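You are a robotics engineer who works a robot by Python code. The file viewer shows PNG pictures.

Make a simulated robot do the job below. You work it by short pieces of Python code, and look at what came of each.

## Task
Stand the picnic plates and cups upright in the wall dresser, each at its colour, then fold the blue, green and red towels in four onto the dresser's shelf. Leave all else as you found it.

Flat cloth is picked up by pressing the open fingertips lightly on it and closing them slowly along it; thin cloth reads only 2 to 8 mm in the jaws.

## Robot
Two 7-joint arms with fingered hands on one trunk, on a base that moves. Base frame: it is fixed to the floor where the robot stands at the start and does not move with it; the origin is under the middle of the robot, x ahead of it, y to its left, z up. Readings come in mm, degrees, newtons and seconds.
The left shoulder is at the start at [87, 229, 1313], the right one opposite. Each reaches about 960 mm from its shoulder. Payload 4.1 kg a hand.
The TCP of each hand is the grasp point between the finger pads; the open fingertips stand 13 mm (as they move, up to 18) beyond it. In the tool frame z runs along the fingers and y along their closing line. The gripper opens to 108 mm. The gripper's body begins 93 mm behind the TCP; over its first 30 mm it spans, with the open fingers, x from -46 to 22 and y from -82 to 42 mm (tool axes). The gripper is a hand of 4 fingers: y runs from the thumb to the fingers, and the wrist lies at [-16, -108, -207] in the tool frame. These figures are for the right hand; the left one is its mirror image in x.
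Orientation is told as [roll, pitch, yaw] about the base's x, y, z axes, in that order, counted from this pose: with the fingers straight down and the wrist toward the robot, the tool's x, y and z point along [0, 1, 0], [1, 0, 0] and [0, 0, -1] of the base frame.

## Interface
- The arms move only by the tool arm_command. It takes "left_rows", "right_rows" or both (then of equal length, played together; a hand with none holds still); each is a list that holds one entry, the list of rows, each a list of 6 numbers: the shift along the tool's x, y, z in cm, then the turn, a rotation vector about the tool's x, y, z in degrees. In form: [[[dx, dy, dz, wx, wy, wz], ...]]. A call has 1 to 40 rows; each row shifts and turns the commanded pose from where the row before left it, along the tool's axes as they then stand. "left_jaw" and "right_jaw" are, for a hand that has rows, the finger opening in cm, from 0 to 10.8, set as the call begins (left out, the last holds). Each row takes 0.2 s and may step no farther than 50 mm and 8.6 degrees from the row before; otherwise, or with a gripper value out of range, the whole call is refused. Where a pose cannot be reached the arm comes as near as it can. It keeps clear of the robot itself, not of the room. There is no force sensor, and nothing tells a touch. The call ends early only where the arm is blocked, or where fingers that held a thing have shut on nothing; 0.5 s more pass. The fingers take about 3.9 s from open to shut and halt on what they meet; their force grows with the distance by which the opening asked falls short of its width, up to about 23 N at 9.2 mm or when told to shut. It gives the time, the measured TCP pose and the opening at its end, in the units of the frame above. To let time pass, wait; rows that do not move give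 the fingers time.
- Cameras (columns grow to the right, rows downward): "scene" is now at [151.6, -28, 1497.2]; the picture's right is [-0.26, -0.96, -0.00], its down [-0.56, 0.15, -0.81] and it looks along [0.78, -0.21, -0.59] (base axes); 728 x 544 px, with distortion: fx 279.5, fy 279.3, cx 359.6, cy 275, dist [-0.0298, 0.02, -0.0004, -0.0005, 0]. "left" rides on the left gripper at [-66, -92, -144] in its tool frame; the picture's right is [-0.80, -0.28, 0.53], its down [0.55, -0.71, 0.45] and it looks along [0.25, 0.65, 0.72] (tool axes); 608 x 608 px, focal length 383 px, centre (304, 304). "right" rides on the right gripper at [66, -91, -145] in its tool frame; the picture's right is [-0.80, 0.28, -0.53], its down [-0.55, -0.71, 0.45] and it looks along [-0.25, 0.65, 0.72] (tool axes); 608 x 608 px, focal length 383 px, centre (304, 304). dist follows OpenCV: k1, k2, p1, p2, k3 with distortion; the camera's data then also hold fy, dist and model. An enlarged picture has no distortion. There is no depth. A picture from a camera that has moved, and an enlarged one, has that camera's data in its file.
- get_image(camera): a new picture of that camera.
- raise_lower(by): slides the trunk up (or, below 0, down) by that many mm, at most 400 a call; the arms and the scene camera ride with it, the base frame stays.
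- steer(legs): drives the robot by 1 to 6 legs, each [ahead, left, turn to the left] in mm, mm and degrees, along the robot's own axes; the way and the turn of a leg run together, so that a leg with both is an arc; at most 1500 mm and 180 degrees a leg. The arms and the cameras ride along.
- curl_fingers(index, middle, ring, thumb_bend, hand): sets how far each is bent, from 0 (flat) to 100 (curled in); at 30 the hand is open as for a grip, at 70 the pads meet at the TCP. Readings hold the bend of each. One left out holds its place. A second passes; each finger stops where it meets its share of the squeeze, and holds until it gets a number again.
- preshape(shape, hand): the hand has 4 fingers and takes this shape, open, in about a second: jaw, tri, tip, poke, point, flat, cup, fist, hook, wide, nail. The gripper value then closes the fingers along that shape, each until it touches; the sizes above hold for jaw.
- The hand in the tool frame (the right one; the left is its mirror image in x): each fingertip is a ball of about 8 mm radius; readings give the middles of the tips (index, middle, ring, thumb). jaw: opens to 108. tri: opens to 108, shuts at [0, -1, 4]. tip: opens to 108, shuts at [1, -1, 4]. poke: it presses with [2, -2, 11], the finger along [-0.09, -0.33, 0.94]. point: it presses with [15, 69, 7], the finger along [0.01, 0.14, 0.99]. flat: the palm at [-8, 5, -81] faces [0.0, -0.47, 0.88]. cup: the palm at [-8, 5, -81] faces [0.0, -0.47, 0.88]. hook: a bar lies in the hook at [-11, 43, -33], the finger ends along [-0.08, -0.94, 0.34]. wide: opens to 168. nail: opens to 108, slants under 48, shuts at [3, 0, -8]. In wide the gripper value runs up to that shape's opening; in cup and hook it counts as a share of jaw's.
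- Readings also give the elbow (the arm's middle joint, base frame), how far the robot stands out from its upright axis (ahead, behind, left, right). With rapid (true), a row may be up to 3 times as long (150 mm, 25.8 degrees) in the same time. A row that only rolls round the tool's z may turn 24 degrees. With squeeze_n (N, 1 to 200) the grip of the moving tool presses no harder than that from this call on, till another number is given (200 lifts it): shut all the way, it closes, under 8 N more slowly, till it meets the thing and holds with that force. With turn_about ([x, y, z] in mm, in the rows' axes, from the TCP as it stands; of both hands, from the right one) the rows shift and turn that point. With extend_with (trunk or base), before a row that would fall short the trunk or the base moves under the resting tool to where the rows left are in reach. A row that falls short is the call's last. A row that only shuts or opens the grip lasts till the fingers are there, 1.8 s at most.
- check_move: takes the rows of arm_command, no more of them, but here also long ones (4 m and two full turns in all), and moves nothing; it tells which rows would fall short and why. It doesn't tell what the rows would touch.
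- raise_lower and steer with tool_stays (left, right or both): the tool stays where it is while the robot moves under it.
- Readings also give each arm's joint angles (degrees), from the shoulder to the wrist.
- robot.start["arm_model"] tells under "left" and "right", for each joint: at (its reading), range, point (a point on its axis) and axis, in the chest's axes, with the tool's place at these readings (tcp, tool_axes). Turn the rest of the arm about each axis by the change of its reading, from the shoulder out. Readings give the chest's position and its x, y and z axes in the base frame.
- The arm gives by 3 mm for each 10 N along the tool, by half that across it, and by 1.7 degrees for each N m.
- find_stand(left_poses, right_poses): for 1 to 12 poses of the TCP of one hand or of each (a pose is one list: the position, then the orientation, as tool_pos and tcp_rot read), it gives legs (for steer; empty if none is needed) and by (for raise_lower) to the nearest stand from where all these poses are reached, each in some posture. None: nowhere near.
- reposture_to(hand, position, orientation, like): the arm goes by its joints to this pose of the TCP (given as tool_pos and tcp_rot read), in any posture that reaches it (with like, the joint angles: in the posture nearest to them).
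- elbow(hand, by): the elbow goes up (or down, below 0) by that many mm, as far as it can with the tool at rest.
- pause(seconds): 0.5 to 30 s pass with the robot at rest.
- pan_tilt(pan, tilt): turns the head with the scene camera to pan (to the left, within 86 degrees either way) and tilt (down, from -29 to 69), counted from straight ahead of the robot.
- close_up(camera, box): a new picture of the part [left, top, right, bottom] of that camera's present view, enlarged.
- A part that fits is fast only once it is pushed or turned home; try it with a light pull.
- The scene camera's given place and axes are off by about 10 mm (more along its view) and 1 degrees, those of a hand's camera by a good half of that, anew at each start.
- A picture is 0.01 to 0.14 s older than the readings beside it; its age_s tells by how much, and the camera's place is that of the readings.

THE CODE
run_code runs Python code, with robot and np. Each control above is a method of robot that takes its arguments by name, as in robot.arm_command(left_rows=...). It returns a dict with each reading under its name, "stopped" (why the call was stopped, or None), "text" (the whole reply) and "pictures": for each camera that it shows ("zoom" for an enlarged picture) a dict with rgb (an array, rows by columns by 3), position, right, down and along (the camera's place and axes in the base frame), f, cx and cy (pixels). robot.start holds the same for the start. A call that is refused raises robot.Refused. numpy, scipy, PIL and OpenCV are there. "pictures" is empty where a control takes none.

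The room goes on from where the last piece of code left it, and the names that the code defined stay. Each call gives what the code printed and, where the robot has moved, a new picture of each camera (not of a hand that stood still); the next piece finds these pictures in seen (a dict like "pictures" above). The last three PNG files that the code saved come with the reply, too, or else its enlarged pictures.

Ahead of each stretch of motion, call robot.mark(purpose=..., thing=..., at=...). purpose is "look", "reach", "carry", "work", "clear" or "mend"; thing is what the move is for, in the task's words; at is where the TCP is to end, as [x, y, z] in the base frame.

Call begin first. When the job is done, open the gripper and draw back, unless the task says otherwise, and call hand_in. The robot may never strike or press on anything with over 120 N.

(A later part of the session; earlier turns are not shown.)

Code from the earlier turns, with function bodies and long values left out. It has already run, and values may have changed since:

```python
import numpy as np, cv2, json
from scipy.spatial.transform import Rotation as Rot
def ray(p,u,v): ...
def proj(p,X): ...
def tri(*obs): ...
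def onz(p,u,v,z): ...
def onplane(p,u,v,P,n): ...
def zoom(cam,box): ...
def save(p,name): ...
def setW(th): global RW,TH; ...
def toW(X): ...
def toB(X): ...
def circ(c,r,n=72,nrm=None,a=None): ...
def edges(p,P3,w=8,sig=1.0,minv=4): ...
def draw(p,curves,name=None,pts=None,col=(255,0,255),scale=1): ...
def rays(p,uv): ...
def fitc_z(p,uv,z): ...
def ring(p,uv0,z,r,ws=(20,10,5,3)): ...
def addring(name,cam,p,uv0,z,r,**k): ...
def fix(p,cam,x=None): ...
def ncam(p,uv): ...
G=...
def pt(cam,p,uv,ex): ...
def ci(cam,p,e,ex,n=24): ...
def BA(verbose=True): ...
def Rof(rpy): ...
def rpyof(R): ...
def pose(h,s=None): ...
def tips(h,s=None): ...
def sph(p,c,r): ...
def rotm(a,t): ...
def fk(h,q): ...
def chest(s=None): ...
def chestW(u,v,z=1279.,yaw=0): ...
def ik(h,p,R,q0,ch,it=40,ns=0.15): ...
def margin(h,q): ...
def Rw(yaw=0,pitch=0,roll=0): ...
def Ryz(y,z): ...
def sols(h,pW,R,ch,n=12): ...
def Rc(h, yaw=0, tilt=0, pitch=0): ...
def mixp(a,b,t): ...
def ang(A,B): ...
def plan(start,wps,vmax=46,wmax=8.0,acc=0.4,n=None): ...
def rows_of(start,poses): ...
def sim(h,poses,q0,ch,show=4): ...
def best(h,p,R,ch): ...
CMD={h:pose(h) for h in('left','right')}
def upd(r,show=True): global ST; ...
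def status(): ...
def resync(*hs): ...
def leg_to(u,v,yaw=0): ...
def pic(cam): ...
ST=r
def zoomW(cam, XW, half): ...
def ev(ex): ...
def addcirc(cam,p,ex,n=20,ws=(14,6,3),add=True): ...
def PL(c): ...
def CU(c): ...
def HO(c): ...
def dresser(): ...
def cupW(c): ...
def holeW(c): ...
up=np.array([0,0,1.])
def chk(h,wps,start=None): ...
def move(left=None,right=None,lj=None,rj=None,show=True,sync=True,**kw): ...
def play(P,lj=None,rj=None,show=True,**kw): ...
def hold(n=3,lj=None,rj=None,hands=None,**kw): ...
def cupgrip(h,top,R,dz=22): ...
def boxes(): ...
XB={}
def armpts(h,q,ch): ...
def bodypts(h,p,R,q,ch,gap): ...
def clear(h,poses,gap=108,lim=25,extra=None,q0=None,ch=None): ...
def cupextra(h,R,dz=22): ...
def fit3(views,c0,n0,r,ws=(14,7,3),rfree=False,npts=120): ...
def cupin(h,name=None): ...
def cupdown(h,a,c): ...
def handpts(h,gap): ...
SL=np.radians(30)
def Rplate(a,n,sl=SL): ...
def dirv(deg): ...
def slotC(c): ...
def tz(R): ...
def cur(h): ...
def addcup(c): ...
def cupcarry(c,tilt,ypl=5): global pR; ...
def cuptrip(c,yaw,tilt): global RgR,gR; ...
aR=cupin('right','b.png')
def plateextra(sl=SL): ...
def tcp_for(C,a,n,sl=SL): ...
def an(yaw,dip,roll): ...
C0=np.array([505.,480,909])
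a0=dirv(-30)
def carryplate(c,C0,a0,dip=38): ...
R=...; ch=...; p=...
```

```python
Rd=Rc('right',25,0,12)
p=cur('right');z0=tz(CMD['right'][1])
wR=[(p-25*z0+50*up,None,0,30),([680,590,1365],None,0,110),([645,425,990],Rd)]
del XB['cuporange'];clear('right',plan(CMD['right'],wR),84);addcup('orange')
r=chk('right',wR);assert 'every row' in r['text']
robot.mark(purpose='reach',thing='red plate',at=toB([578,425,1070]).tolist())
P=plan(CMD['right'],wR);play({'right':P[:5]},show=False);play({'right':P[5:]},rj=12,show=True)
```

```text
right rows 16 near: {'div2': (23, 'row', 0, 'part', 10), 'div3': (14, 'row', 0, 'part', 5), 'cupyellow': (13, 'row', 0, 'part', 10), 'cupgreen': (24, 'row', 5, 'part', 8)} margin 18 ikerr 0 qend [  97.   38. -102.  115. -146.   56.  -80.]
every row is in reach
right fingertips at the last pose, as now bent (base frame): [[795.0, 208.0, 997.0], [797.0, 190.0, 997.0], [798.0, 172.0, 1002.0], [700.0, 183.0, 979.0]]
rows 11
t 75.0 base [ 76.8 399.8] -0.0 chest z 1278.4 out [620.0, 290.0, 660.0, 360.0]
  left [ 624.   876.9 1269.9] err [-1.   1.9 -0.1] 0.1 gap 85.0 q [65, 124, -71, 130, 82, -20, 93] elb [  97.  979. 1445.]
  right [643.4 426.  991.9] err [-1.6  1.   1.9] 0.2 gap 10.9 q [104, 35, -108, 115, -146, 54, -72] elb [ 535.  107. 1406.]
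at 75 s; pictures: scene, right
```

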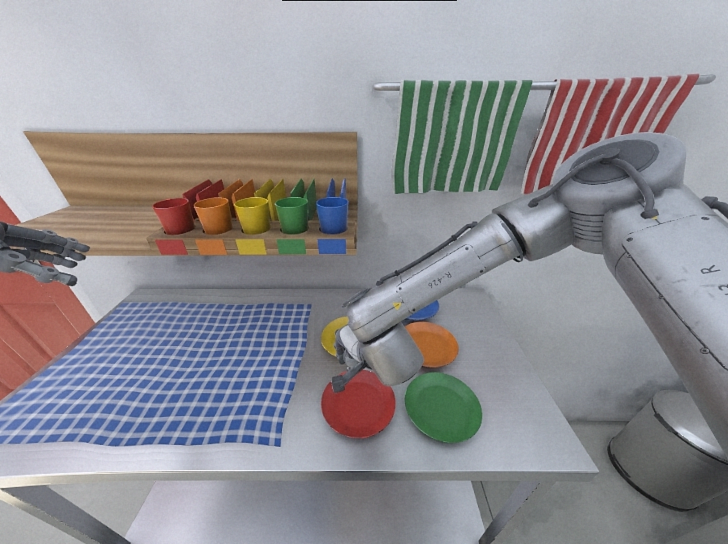

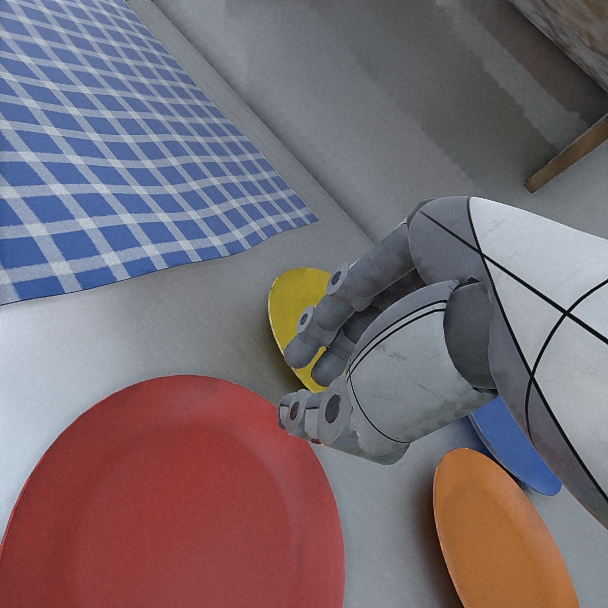

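```python
upd(robot.steer(legs=[leg_to(12,400)]),False)
upd(robot.raise_lower(by=80),False);resync();status()
for ex in [PL('green'),PL('yellow'),PL('orange')]:
    a=ev(ex);addcirc('scene',zoomW('scene',a[:3],a[3]*1.5),ex,ws=(16,8,4),add=False)
def plateW(c): return np.array([G['P'+c+'u'],G['P'+c+'v'],909.])
def dragpath(c,Cend,R,R1=None,via=None):
    C=plateW(c);R1=R if R1 is None else R1;tip=np.array([0,-13.5,3.])
    pts=[C]+([np.array([*via,909.])] if via else [])+[Cend]
    d0=(pts[1]-C)/np.linalg.norm(pts[1]-C);d1=(Cend-pts[-2])/np.linalg.norm(Cend-pts[-2])
    T=lambda x,z,R: np.array([x[0],x[1],z])-toW(R@tip)
    w=[(T(C+25*d0,965,R),R,0,40),(T(C+42*d0,914.5,R),R,18,10),(T(C+64*d0,914.5,R),R,12,5)]
    if via: w.append((T(pts[1]+61*(d0+d1)/np.linalg.norm(d0+d1),914.5,R),mixp((C,R),(C,R1),.5)[1],30,80))
    return w+[(T(Cend+61*d1,914.5,R1),R1,30)]
wR=dragpath('red',C0,Rd);clear('right',plan(CMD['right'],wR),12,lim=12);r=chk('right',wR)
pP,RP=tcp_for(C0,a0,up);pre=pP-75*tz(RP)+25*up+[0,30,0]
q,e,P=ik('left',toB(pre),RP,[-22,22,-35,107,14,21,-8],chest(),30,.02);print(pre,q,e)
qa=np.array(ST['left_joint angles'])
for t in np.linspace(0,1,9):
    x,X,P,A=fk('left',qa+(q-qa)*t);c_,C_=chest();print(toW(C_@x+c_),toW(C_@P[3]+c_))
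```

```text
t 78.2 base [ 15.3 396.4] 0.1 chest z 1359.1 out [620.0, 290.0, 660.0, 360.0]
  left [ 559.9  878.  1349.5] err [0. 0. 0.] 0.0 gap 85.0 q [65, 124, -71, 130, 82, -20, 93] elb [  33.  979. 1525.]
  right [ 579.2  426.9 1070.9] err [0. 0. 0.] 0.0 gap 10.9 q [104, 35, -108, 115, -146, 54, -72] elb [ 471.  108. 1486.]
scene Pgreenu,Pgreenv,zp,rp d [-0.4  0.6] dr -0.1 res 0.08 79
scene Pyellowu,Pyellowv,zp,rp d [-0.9 -0.6] dr 0.8 res 0.23 42
scene Porangeu,Porangev,zp,rp d [-0.5  1.1] dr 0.1 res 0.14 55
right rows 13 near: {'table': (8, 'row', 11, 'part', 12)} margin 1 ikerr 3 qend [  79.   13. -102.  109. -163.   77.  -71.]
every row is in reach
right fingertips at the last pose, as now bent (base frame): [[626.0, 352.0, 920.0], [629.0, 334.0, 919.0], [629.0, 317.0, 924.0], [599.0, 341.0, 915.0]]
[385.5 579.  973.2] [-34.6  31.9 -29.7 125.5  12.3  17.4  -3.5] 4.3997798360219546e-13
[ 555.7  879.7 1350.8] [  33.4  983.7 1523.5]
[ 577.9  812.  1261.9] [ 103.9 1002.3 1493.9]
[ 573.   743.3 1174.9] [ 154.6 1014.3 1434.3]
[ 548.  678. 1102.] [ 176.3 1017.  1354.5]
[ 513.   621.4 1049.4] [ 164.7 1007.6 1267.3]
[ 477.2  579.2 1016.5] [ 121.1  983.6 1185.8]
[445.7 556.8 997.6] [  52.2  943.3 1122. ]
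[417.2 557.  985.2] [ -31.6  886.4 1084.4]
[385.5 579.  973.3] [-117.2  814.4 1076.7]
at 78 s; pictures: scene, right, left, 189_zoom.png, 191_zoom.png, 193_zoom.png
```

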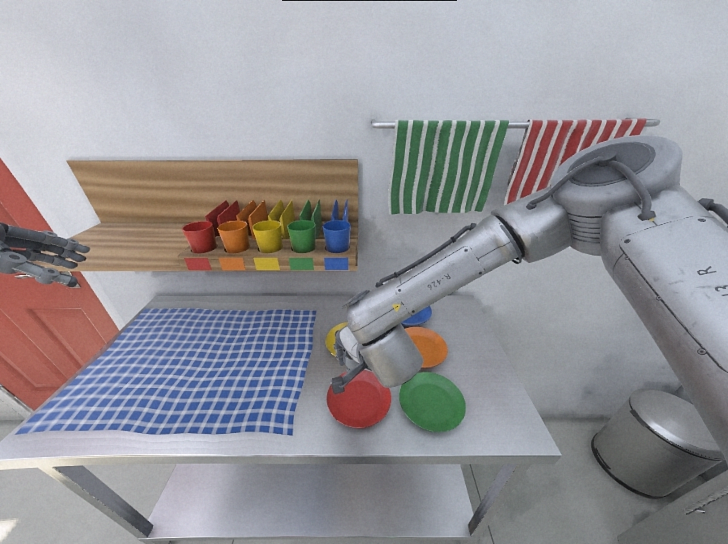

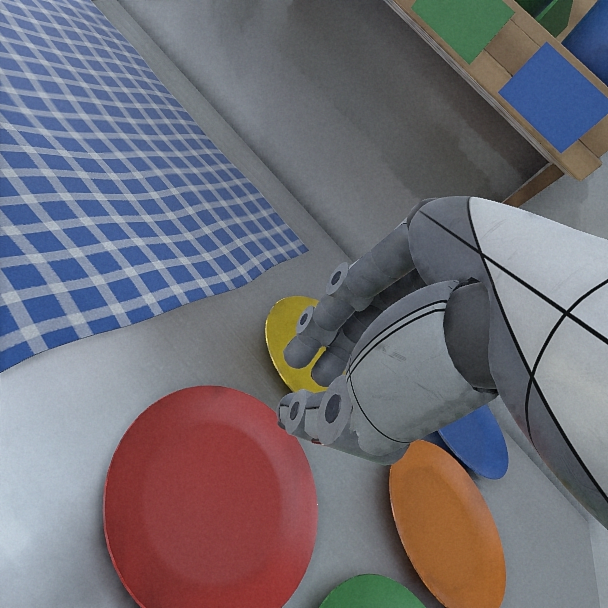

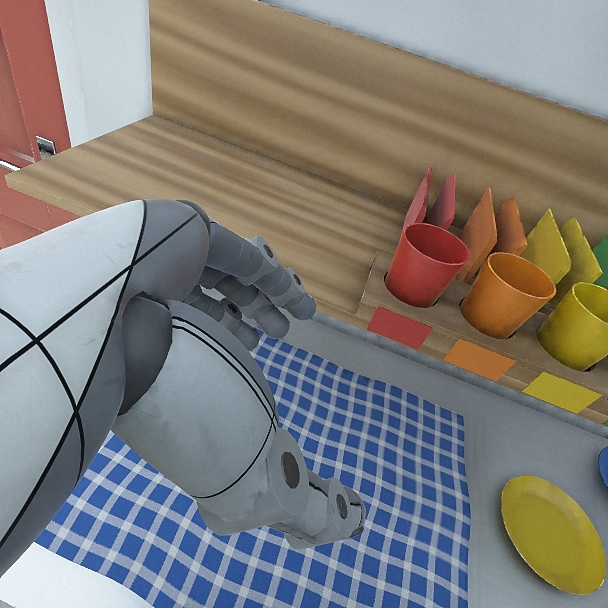

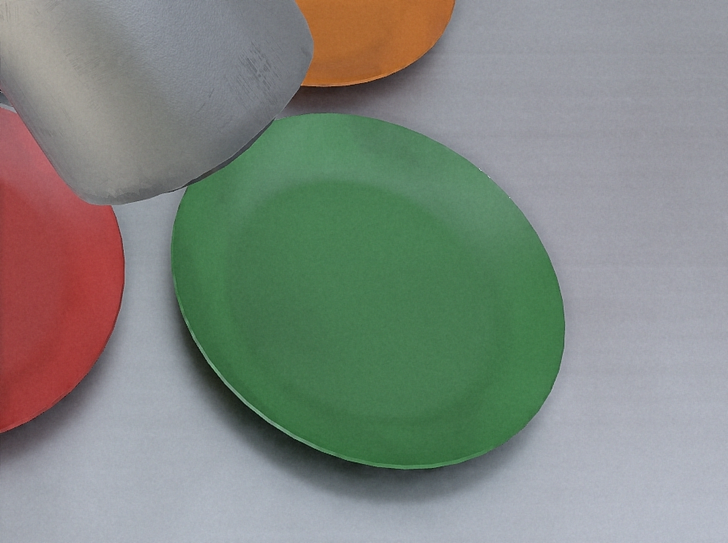

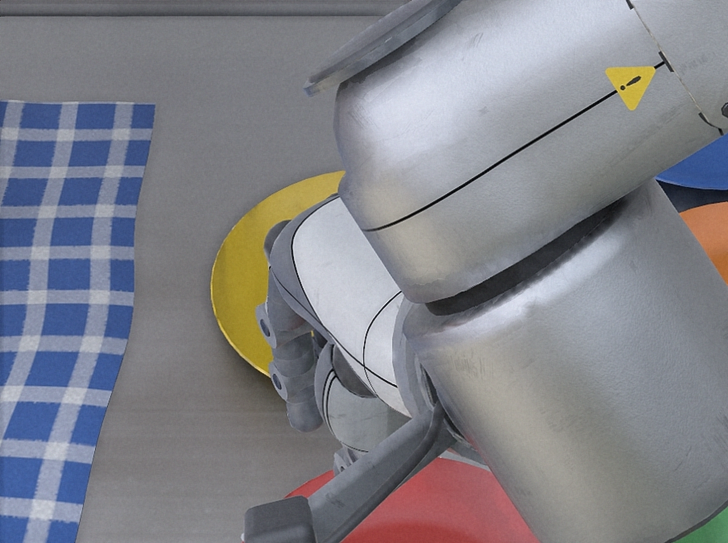

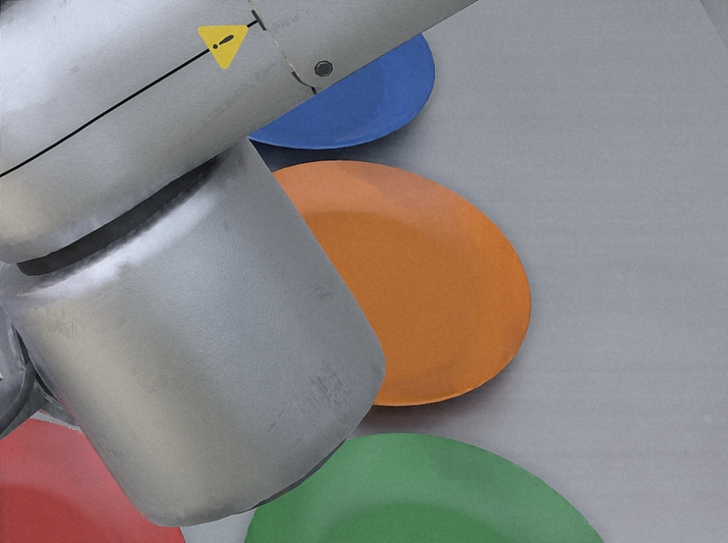

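```python
for y in(40,50): 
    Rd=Rc('right',y,0,12);wR=dragpath('red',C0,Rd);clear('right',plan(CMD['right'],wR),12,lim=12)
Rd=Rc('right',45,0,12);wR=dragpath('red',C0,Rd)
r=chk('right',wR);assert 'every row' in r['text']
robot.mark(purpose='work',thing='red plate',at=toB(wR[-1][0]).tolist())
move(right=wR);print(toW(tips('right')))
def platepos(c0,cams=('scene',),name=None,n0=up):
    vs=[fix(zoomW(c,c0,115),c) for c in cams]
    c,n,info,E=fit3(vs,toB(c0),toB(n0),G['rp'],ws=(40,20,8,4))
    if name: save(np.concatenate([draw(q,[circ(c,G['rp'],nrm=n,a=np.linspace(0,2*np.pi,90))])[:540] for q in vs],1),name)
    print('plate',toW(c),np.round(toW(n),3).tolist(),info);return toW(c),toW(n)
_=platepos([505,480,G['zp']],('scene','right'),'a.png')
```

```text
right rows 13 near: {'table': (8, 'row', 11, 'part', 12)} margin 1 ikerr 34 qend [  69.   21.  -93.  111. -163.   64.  -95.]
right rows 14 near: {'table': (8, 'row', 12, 'part', 12)} margin 1 ikerr 11 qend [  68.   24.  -92.  109. -163.   53. -105.]
every row is in reach
right fingertips at the last pose, as now bent (base frame): [[621.0, 360.0, 920.0], [629.0, 344.0, 919.0], [636.0, 329.0, 924.0], [599.0, 341.0, 915.0]]
rows 13
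t 81.3 base [ 15.3 396.4] 0.1 chest z 1358.0 out [600.0, 290.0, 660.0, 390.0]
  left [ 558.3  877.3 1350.2] err [-1.7 -0.7  0.7] 0.1 gap 85.0 q [65, 124, -71, 130, 82, -20, 93] elb [  33.  979. 1524.]
  right [467.4 525.2 921.3] err [ 1.3 -1.7  1.1] 0.3 gap 10.9 q [44, 23, -68, 110, -164, 62, -134] elb [ 374.   71. 1111.]
[[470.5 540.7 920. ]
 [484.7 529.3 919.6]
 [496.4 516.  924.4]
 [457.7 514.6 915.1]]
plate [508.2 487.8 919.8] [0.01, -0.032, 0.999] (0.24, 99, 141)
at 81 s; pictures: scene, right, a.png
```

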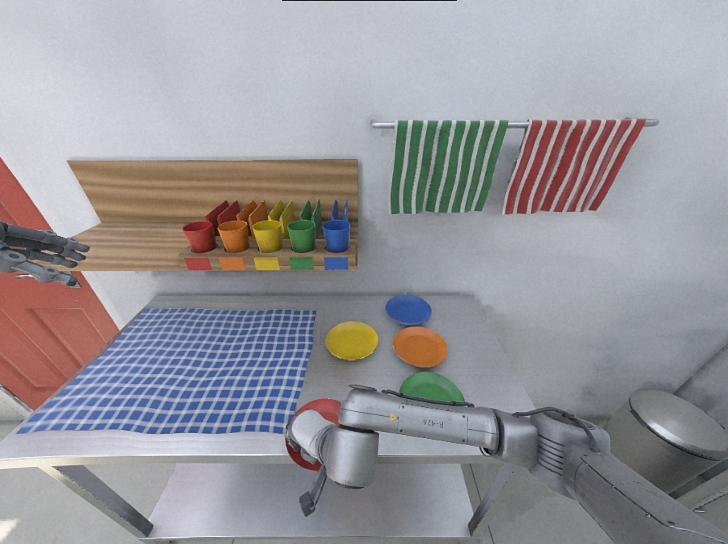

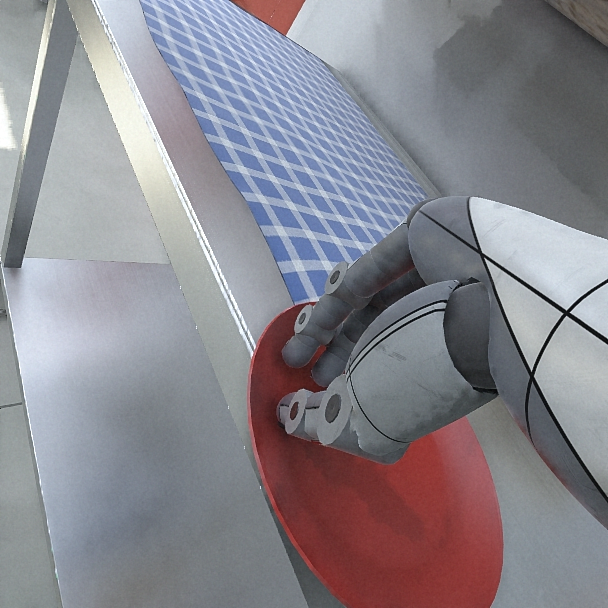

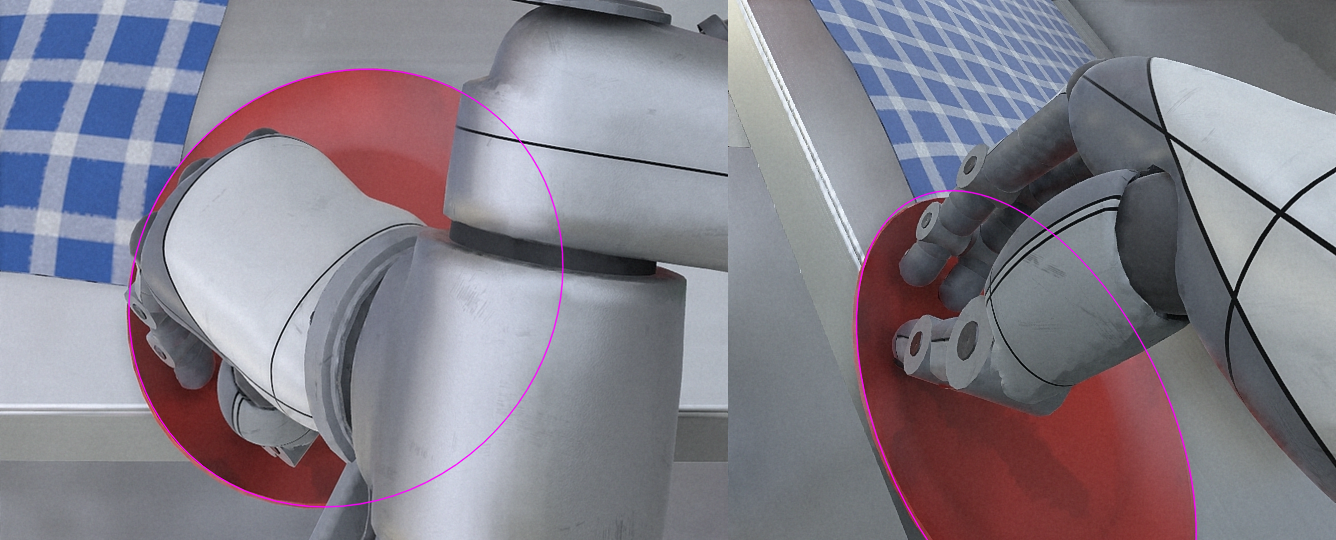

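```python
def sync_pos(h): CMD[h]=(pose(h)[0],CMD[h][1])
p=cur('right');Rd=Rc('right',30,0,12)
wR=[(p+[8,-8,55],None,0,40),([585,235,985],Rd)]
r=chk('right',wR);assert 'every row' in r['text']
robot.mark(purpose='clear',thing='red plate',at=toB(wR[-1][0]).tolist())
move(right=wR,show=False)
c,n=platepos([508,487,G['zp']],('scene',),'a.png')
def plateflat(c0):
    z=zoomW('scene',[c0[0],c0[1],G['zp']],115);q=fix(z,'scene');c=toB([c0[0],c0[1],G['zp']]);rr=G['rp']
    for w in(40,20,8,4):
        e=edges(q,circ(c,rr,120),w);x,res=fitc_z(q,e,G['zp']);c=np.array([x[0],x[1],G['zp']])
    print('flat plate',toW(c),round(x[2],1),round(res,2));return np.r_[toW(c)[:2],909.]
C1=plateflat(c)
pP,RP=tcp_for(C1,a0,up);pre=pP-75*tz(RP)+25*up+[0,30,0]
q,e,P=ik('left',toB(pre),RP,[-22,22,-35,107,14,21,-8],chest(),30,.02);print(pre,q,e)
robot.mark(purpose='reach',thing='red plate',at=toB(pP).tolist())
r=robot.reposture_to(hand='left',position=toB(pre).tolist(),orientation=rpyof(RP).tolist(),like=q.tolist())
CMD['left']=(toB(pre),RP);upd(r)
```

```text
every row is in reach
right fingertips at the last pose, as now bent (base frame): [[643.0, 42.0, 985.0], [648.0, 24.0, 984.0], [650.0, 7.0, 989.0], [618.0, 28.0, 980.0]]
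plate [509.1 489.  918.8] [-0.001, -0.001, 1.0] (0.08, 107, 120)
flat plate [509.2 489.1 918.6] 84.8 0.11
[389.7 588.1 973.2] [-34.1  33.  -28.7 125.   13.1  17.9  -2.5] 5.656386080738169e-13
t 88.0 base [ 15.3 396.4] 0.1 chest z 1357.9 out [630.0, 290.0, 500.0, 610.0]
  left [389.9 587.8 973.6] err [ 0.2 -0.3  0.4] 0.2 gap 85.0 q [-34, 33, -29, 125, 13, 19, -2] elb [-115.  820. 1081.]
  right [587.  233.4 986. ] err [ 2.  -1.6  1. ] 0.2 gap 10.9 q [44, 62, -58, 113, -141, 42, -138] elb [ 310. -139. 1250.]
at 88 s; pictures: scene, right, left, a.png
```

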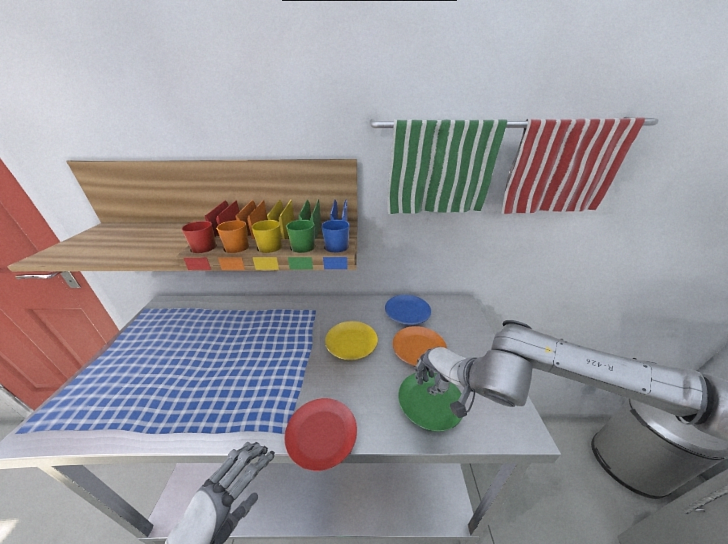

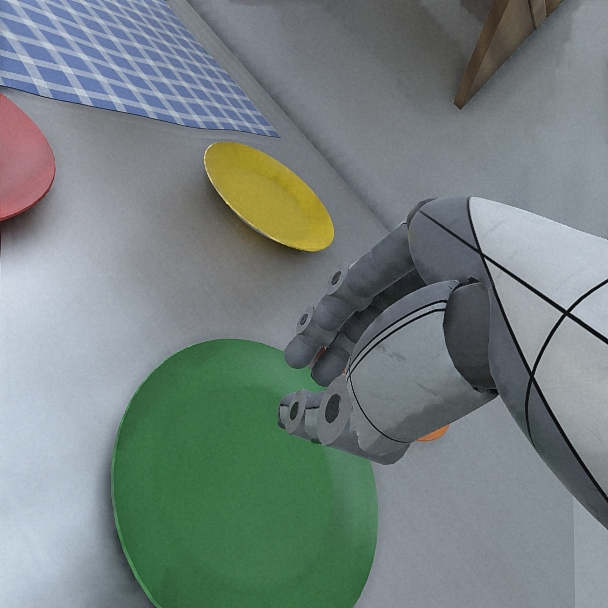

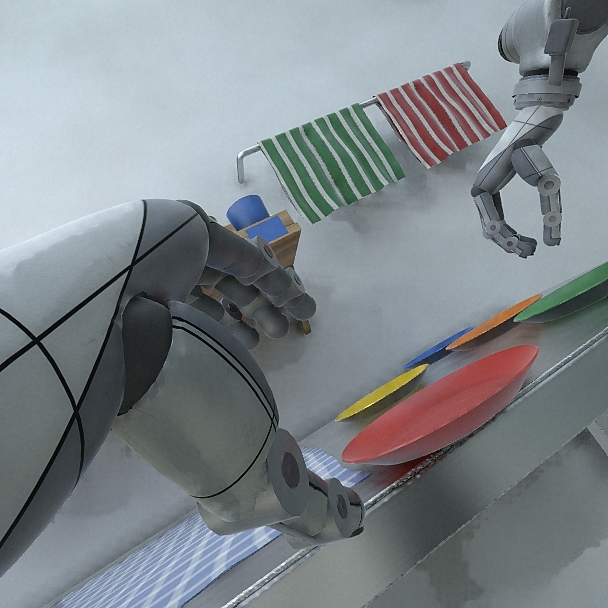

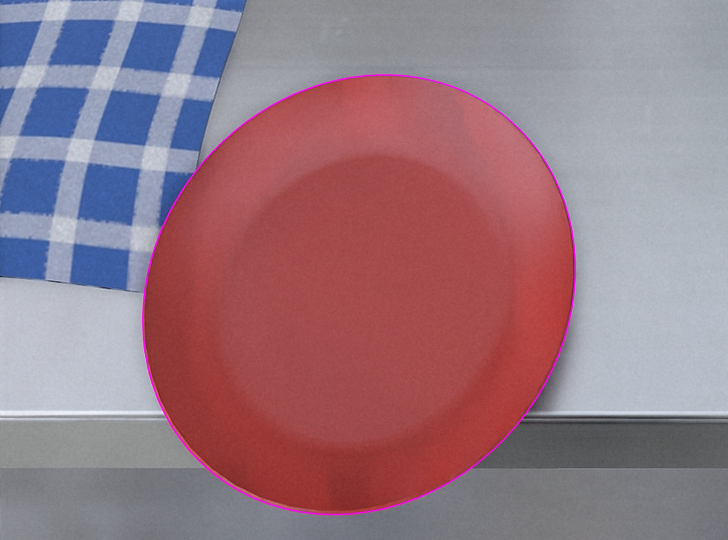

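```python
z=zoom('left',[330,300,560,530]);q=fix(z,'left');C=toB(C1)
aa=np.linspace(0,2*np.pi,90)
draw(q,[circ([*C[:2],G['zp']],G['rp'],a=aa),circ([*C[:2],G['zt']],56,a=aa),circ([*C[:2],G['zt']+9],71,a=aa),toB([[G['ut0'],300,G['zt']],[G['ut0'],600,G['zt']]])],'a.png');save(z,'b.png')
wA=[(pP-45*tz(RP),RP,0,25),(pP,RP,14)]
wC=carryplate('red',C1,a0)
P=plan(CMD['left'],wA);P+=plan(P[-1],wC+[tcp_for(slotC('red'),*an(0,38,-90))])
print(len(P));r=robot.check_move(left_rows=[rows_of(CMD['left'],P)]);print(r['text'])
clear('left',P,0,lim=20,extra=None);
```

```text
30
every row is in reach
left fingertips at the last pose, as now bent (base frame): [[1124.0, 427.0, 1325.0], [1135.0, 423.0, 1340.0], [1141.0, 418.0, 1356.0], [1122.0, 517.0, 1368.0]]
left rows 30 near: {'table': (11, 'row', 5, 'part', 8)} margin 10 ikerr 0 qend [ 89.  62. -77.  70.  81. -45. -58.]
at 88 s; pictures: scene, a.png, b.png
```

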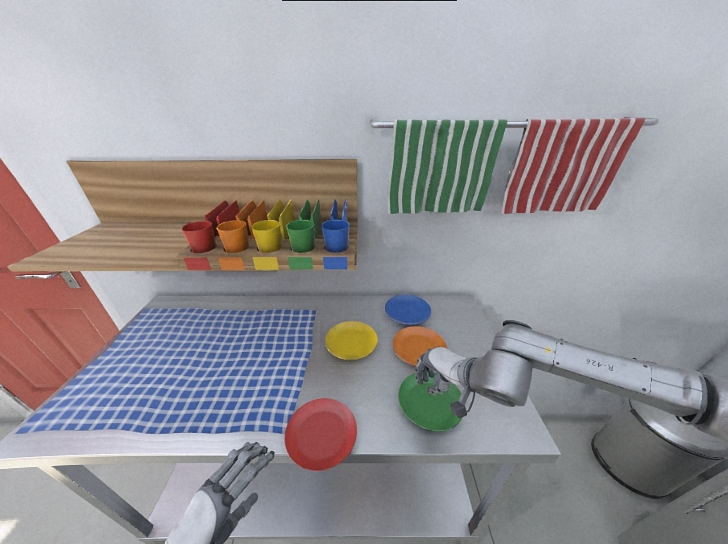

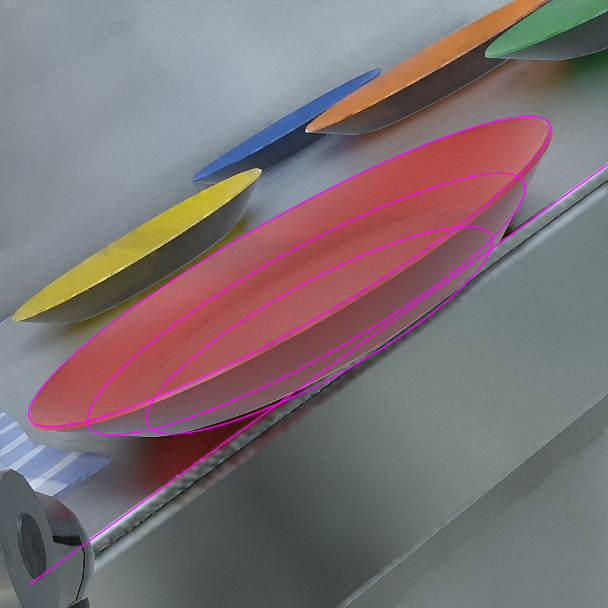

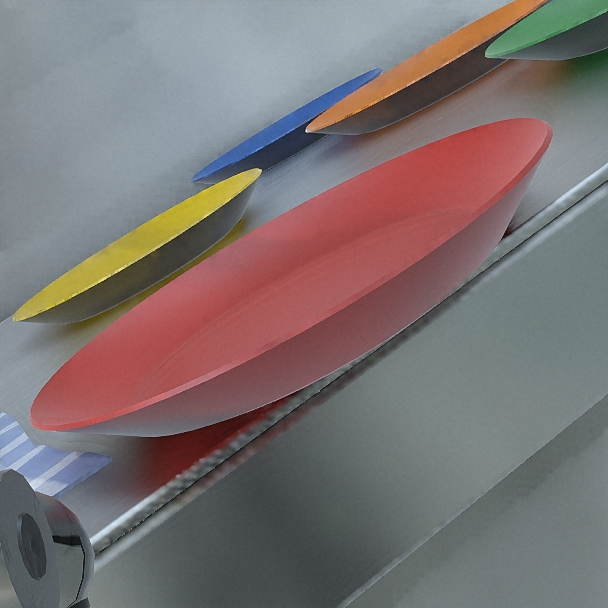

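```python
move(left=wA,lj=26,show=False);print(ST['left_finger_gap'])
r=hold(1,lj=0,squeeze_n=16)
print(r['left_fingertips'],r['left_bend'])
c,n=platepos([*C1[:2],G['zp']],('scene','left'),'a.png')
```

```text
26.1
rows 1
t 91.8 base [ 15.3 396.4] 0.1 chest z 1357.9 out [630.0, 290.0, 440.0, 610.0]
  left [446.6 524.7 910.9] err [ 0.6 -0.9  0.1] 0.1 gap 0.8 q [-24, 23, -34, 111, 12, 18, -6] elb [ -54.  766. 1022.]
  right [587.2 233.2 986. ] err [ 2.2 -1.8  1. ] 0.2 gap 10.9 q [44, 62, -58, 113, -141, 42, -138] elb [ 310. -139. 1250.]
[[-6.6, 7.4, 4.7], [9.0, 7.2, 2.6], [27.0, 9.7, 0.3], [-0.8, -7.3, 2.1]] [70.0, 70.0, 69.0, 70.0]
plate [508.8 489.6 919. ] [-0.001, 0.003, 1.0] (0.11, 127, 151)
at 92 s; pictures: scene, left, a.png
```

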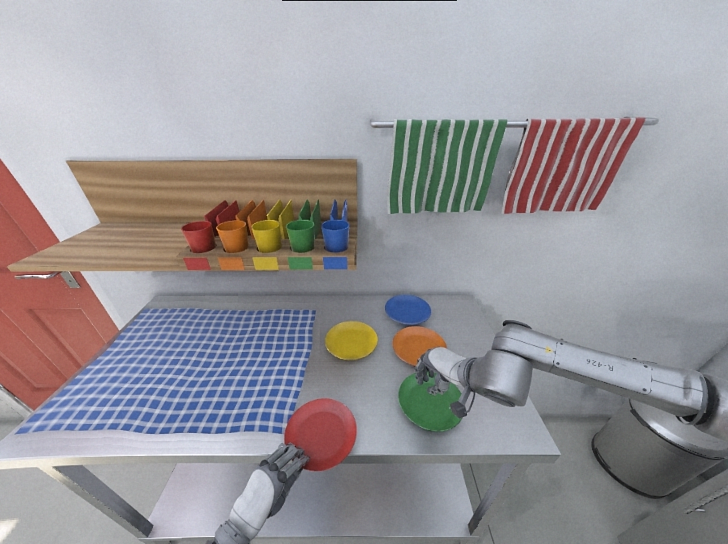

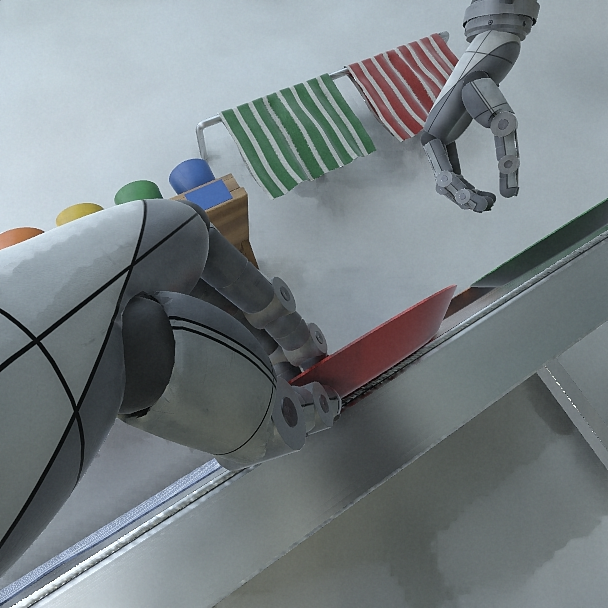

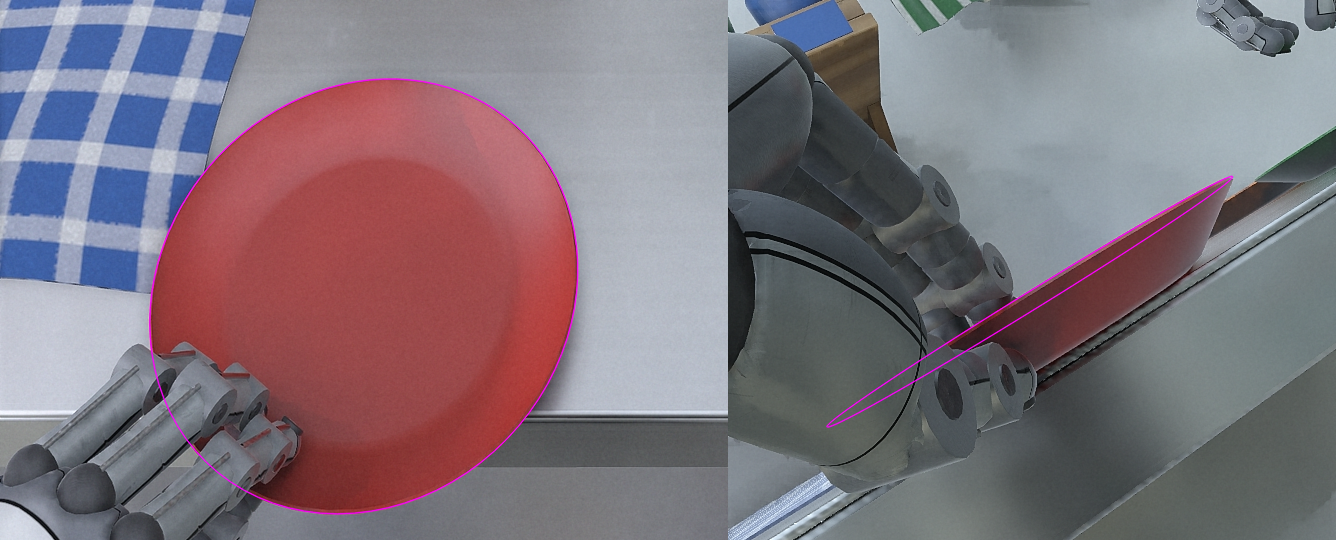

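```python
robot.mark(purpose='carry',thing='red plate',at=toB(tcp_for(slotC('red'),*an(0,38,-90))[0]).tolist())
move(left=[(*tcp_for(C1+[3,0,45],a0,up),25)])
def platein(name='a.png',cams=('scene','left')):
    global HC,HN
    p,R=pose('left');c0=toW(p+R@HC);n0=toW(R@HN)
    c,n=platepos(c0,cams,name,n0);HC=R.T@(toB(c)-p);HN=R.T@toB(n)
    print('in hand',HC,'slope',round(np.degrees(np.arctan2(-HN[2],HN[1])),1),'side',round(np.degrees(np.arcsin(HN[0])),1));return c,n
def nominal():
    global HC,HN
    HN=np.array([0,np.cos(SL),-np.sin(SL)]);HC=np.array([0,0,3.5])+70*np.array([0,np.sin(SL),np.cos(SL)])+9.6*HN
nominal();print(HC);platein()
```

```text
rows 3
t 92.9 base [ 15.3 396.4] 0.1 chest z 1357.9 out [630.0, 290.0, 440.0, 610.0]
  left [449.4 524.9 956. ] err [ 0.5 -0.7  0.2] 0.2 gap 0.0 q [-25, 23, -32, 120, 11, 11, -5] elb [ -62.  766. 1025.]
  right [587.3 233.3 985.9] err [ 2.3 -1.7  0.9] 0.2 gap 10.9 q [44, 62, -58, 113, -141, 42, -138] elb [ 310. -139. 1250.]
[ 0.  43.3 59.3]
plate [513.6 491.6 948.2] [0.217, -0.058, 0.975] (0.15, 139, 162)
in hand [ 3.2 29.5 66.3] slope 17.7 side 3.3
at 93 s; pictures: scene, left, a.png
```

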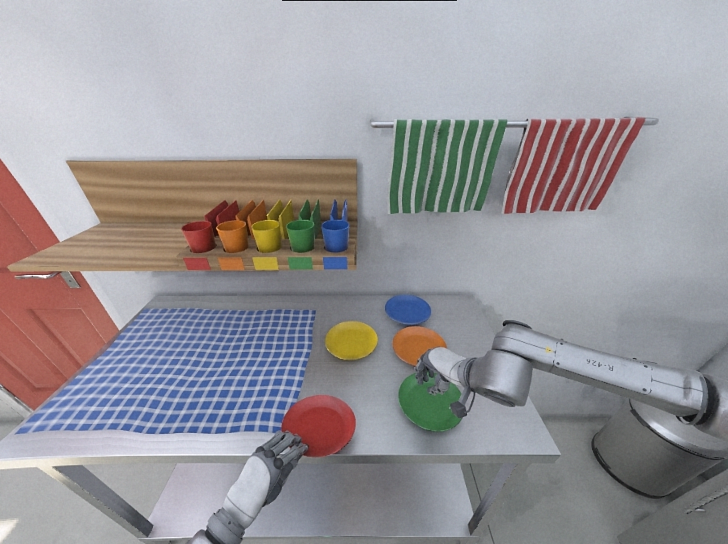

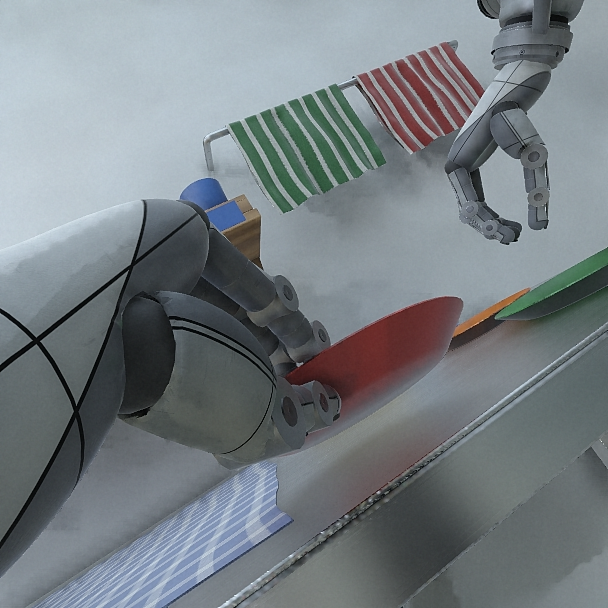

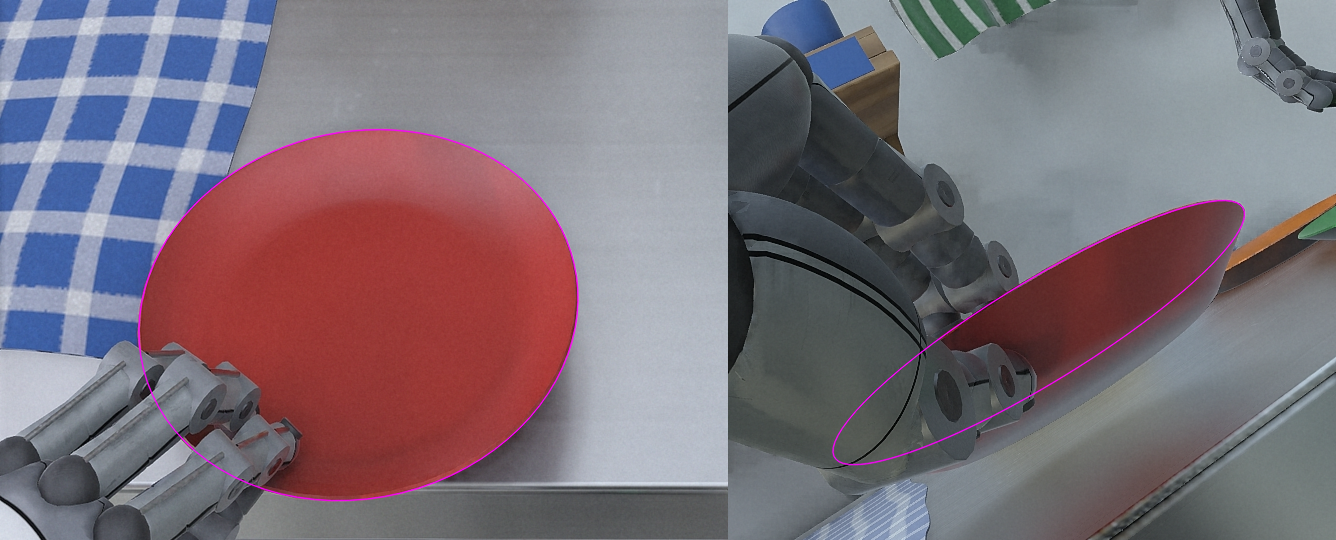

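```python
def carryplate(c,C0,a0,dip=38,first=True):
    S=slotC(c);v=S[1];vm=0.55*v+0.45*500-20
    w=[(*tcp_for(C0+[3,0,55],a0,up),0,30)] if first else []
    return w+[(*tcp_for([645,(C0[1]+vm)/2,1085],*an(-38,20,-45)),0,120),(*tcp_for([680,vm,1415],*an(-38,25,-85)),0,80),(*tcp_for([830,(v*3+vm)/4,1450],*an(-12,dip,-90)),0,70),tcp_for([930,v,1430],*an(0,dip,-90))]
wC=carryplate('red',C1,a0,first=False);P=plan(CMD['left'],wC)
clear('left',P,0,lim=25,extra=plateextra(np.radians(20)))
r=robot.check_move(left_rows=[rows_of(CMD['left'],P)]);print(r['text']);assert 'every row' in r['text']
play({'left':P});print(ST['left_fingertips'])
c,n=platein()
```

```text
left rows 22 near: {'shelf': (24, 'row', 9, 'part', 45), 'cuprail': (22, 'row', 10, 'part', 45)} margin 8 ikerr 0 qend [101.  65. -77.  69.  88. -56. -62.]
every row is in reach
left fingertips at the last pose, as now bent (base frame): [[1088.0, 478.0, 1463.0], [1097.0, 475.0, 1478.0], [1105.0, 468.0, 1493.0], [1089.0, 490.0, 1475.0]]
rows 22
t 97.8 base [ 15.3 396.4] 0.1 chest z 1358.3 out [890.0, 290.0, 540.0, 610.0]
  left [ 873.3  810.  1474.7] err [ 0.9  0.6 -0.3] 0.3 gap 0.0 q [95, 64, -65, 71, 82, -61, -62] elb [ 387.  869. 1494.]
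  right [587.2 233.8 986.1] err [ 2.2 -1.2  1.1] 0.2 gap 10.9 q [43, 63, -58, 114, -142, 42, -138] elb [ 308. -140. 1251.]
[[-10.1, 6.9, 4.2], [10.9, 6.6, 3.4], [27.2, 10.2, 0.3], [-0.1, -8.5, 3.0]]
plate [ 930.5  815.2 1442.7] [0.135, -0.988, -0.076] (0.37, 71, 112)
in hand [10.2 27.7 58.8] slope 21.1 side 1.2
at 98 s; pictures: scene, left, a.png
```

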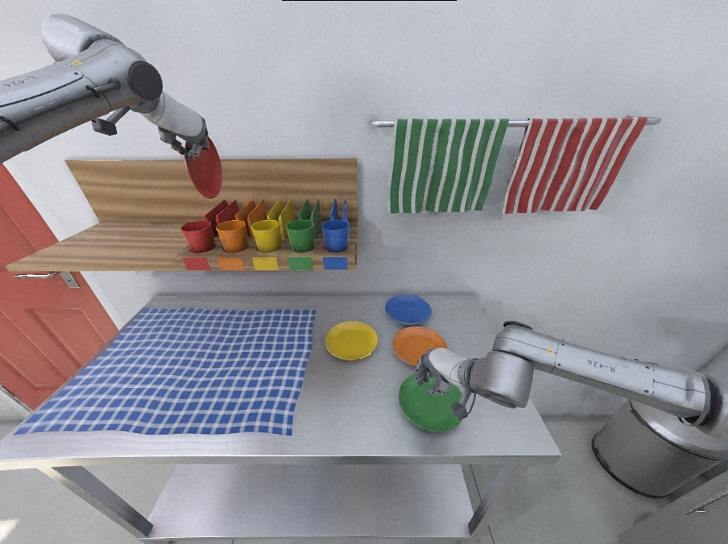

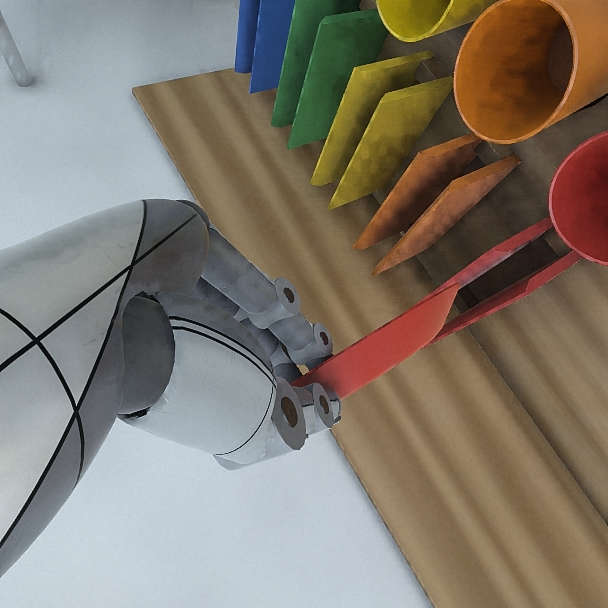

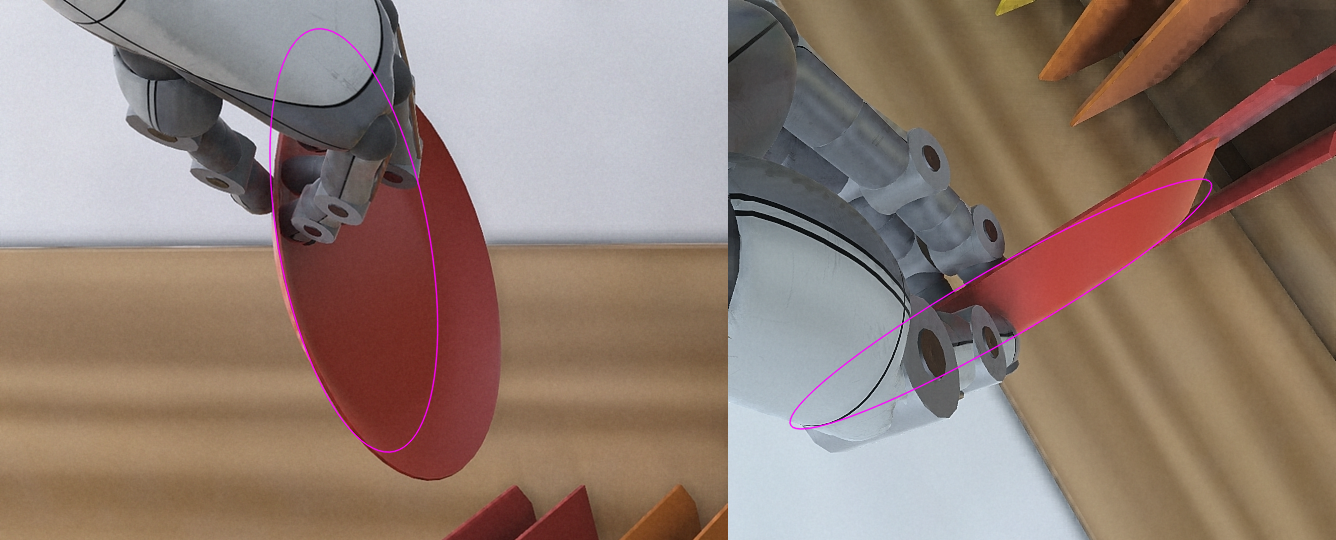

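```python
nominal();c,n=platein('a.png')
c,n=platein('b.png')
```

```text
plate [ 926.8  801.1 1430.9] [-0.01, -1.0, 0.013] (0.08, 119, 142)
in hand [-1.4 42.1 55.6] slope 30.8 side 0.0
plate [ 927.5  801.4 1430.5] [-0.011, -1.0, 0.009] (0.15, 123, 142)
in hand [-1.2 42.2 56.4] slope 30.7 side -0.2
at 98 s; pictures: a.png, b.png
```

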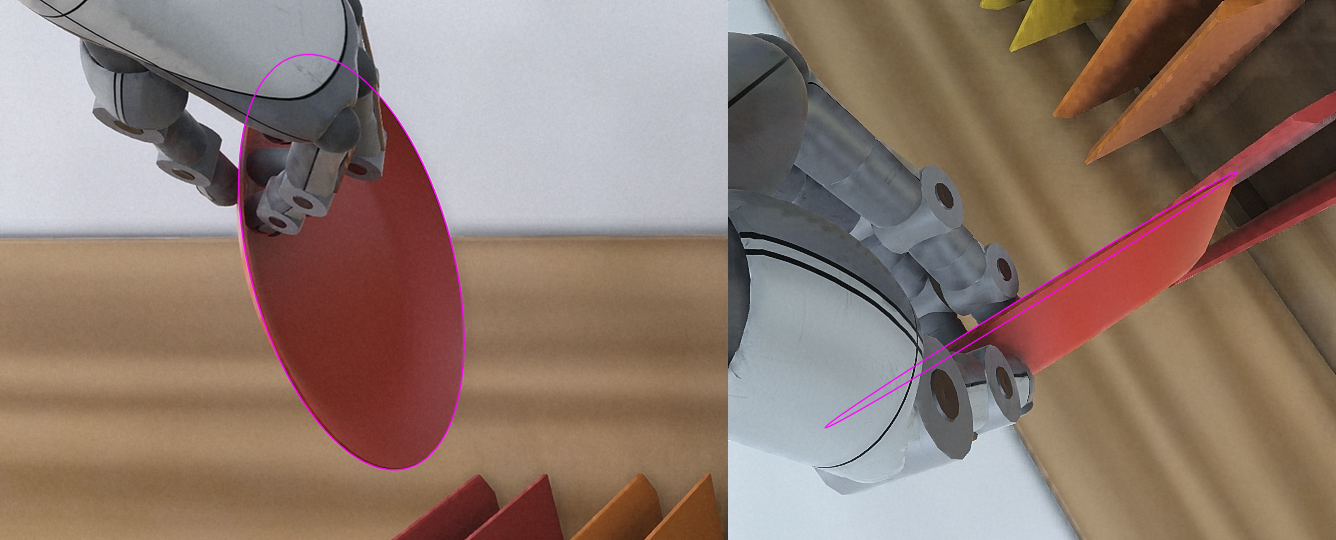

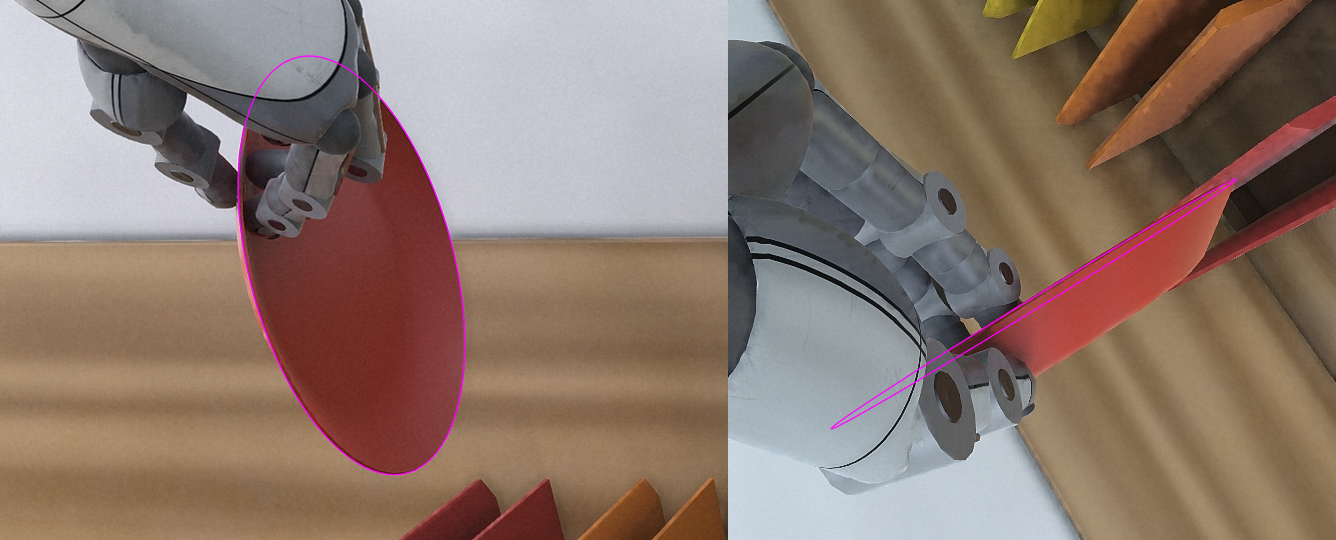

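```python
q=fix(zoomW('left',slotC('red')-20*up,110),'left');draw(q,dresser(),'b.png')
def insertpath(col):
    p,R=pose('left');S=slotC(col)+[-1,-9.7,0.5]
    n=R@HN;t=toB([0,-1,0]);ax=np.cross(n,t);dR=Rot.from_rotvec(ax/np.linalg.norm(ax)*np.arcsin(np.linalg.norm(ax))).as_matrix()
    Rt=dR@R;pt_=toB(S)-Rt@HC
    pc=toW(pt_+(CMD['left'][0]-p));Rcmd=dR@CMD['left'][1]
    return [(pc+100*up,Rcmd,30,18),(pc+40*up,Rcmd,16,0),(pc,Rcmd,14)]
wI=insertpath('red');r=chk('left',wI);assert 'every row' in r['text']
move(left=wI)
c,n=platein('a.png')
```

```text
every row is in reach
left fingertips at the last pose, as now bent (base frame): [[1120.0, 467.0, 1338.0], [1131.0, 462.0, 1353.0], [1138.0, 455.0, 1368.0], [1123.0, 478.0, 1350.0]]
rows 9
t 100.8 base [ 15.3 396.4] 0.1 chest z 1359.0 out [930.0, 290.0, 540.0, 610.0]
  left [ 909.4  808.4 1349.4] err [ 0.9  0.1 -0.7] 0.2 gap 0.0 q [84, 61, -68, 72, 74, -50, -58] elb [ 402.  872. 1434.]
  right [587.5 234.  986. ] err [ 2.5 -1.   1. ] 0.2 gap 10.9 q [43, 63, -58, 114, -142, 42, -138] elb [ 308. -140. 1251.]
plate [ 962.3  800.9 1306.7] [0.001, -1.0, -0.013] (0.37, 49, 78)
in hand [-1.1 41.2 54.6] slope 30.3 side -0.4
at 101 s; pictures: scene, left, b.png, a.png
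```

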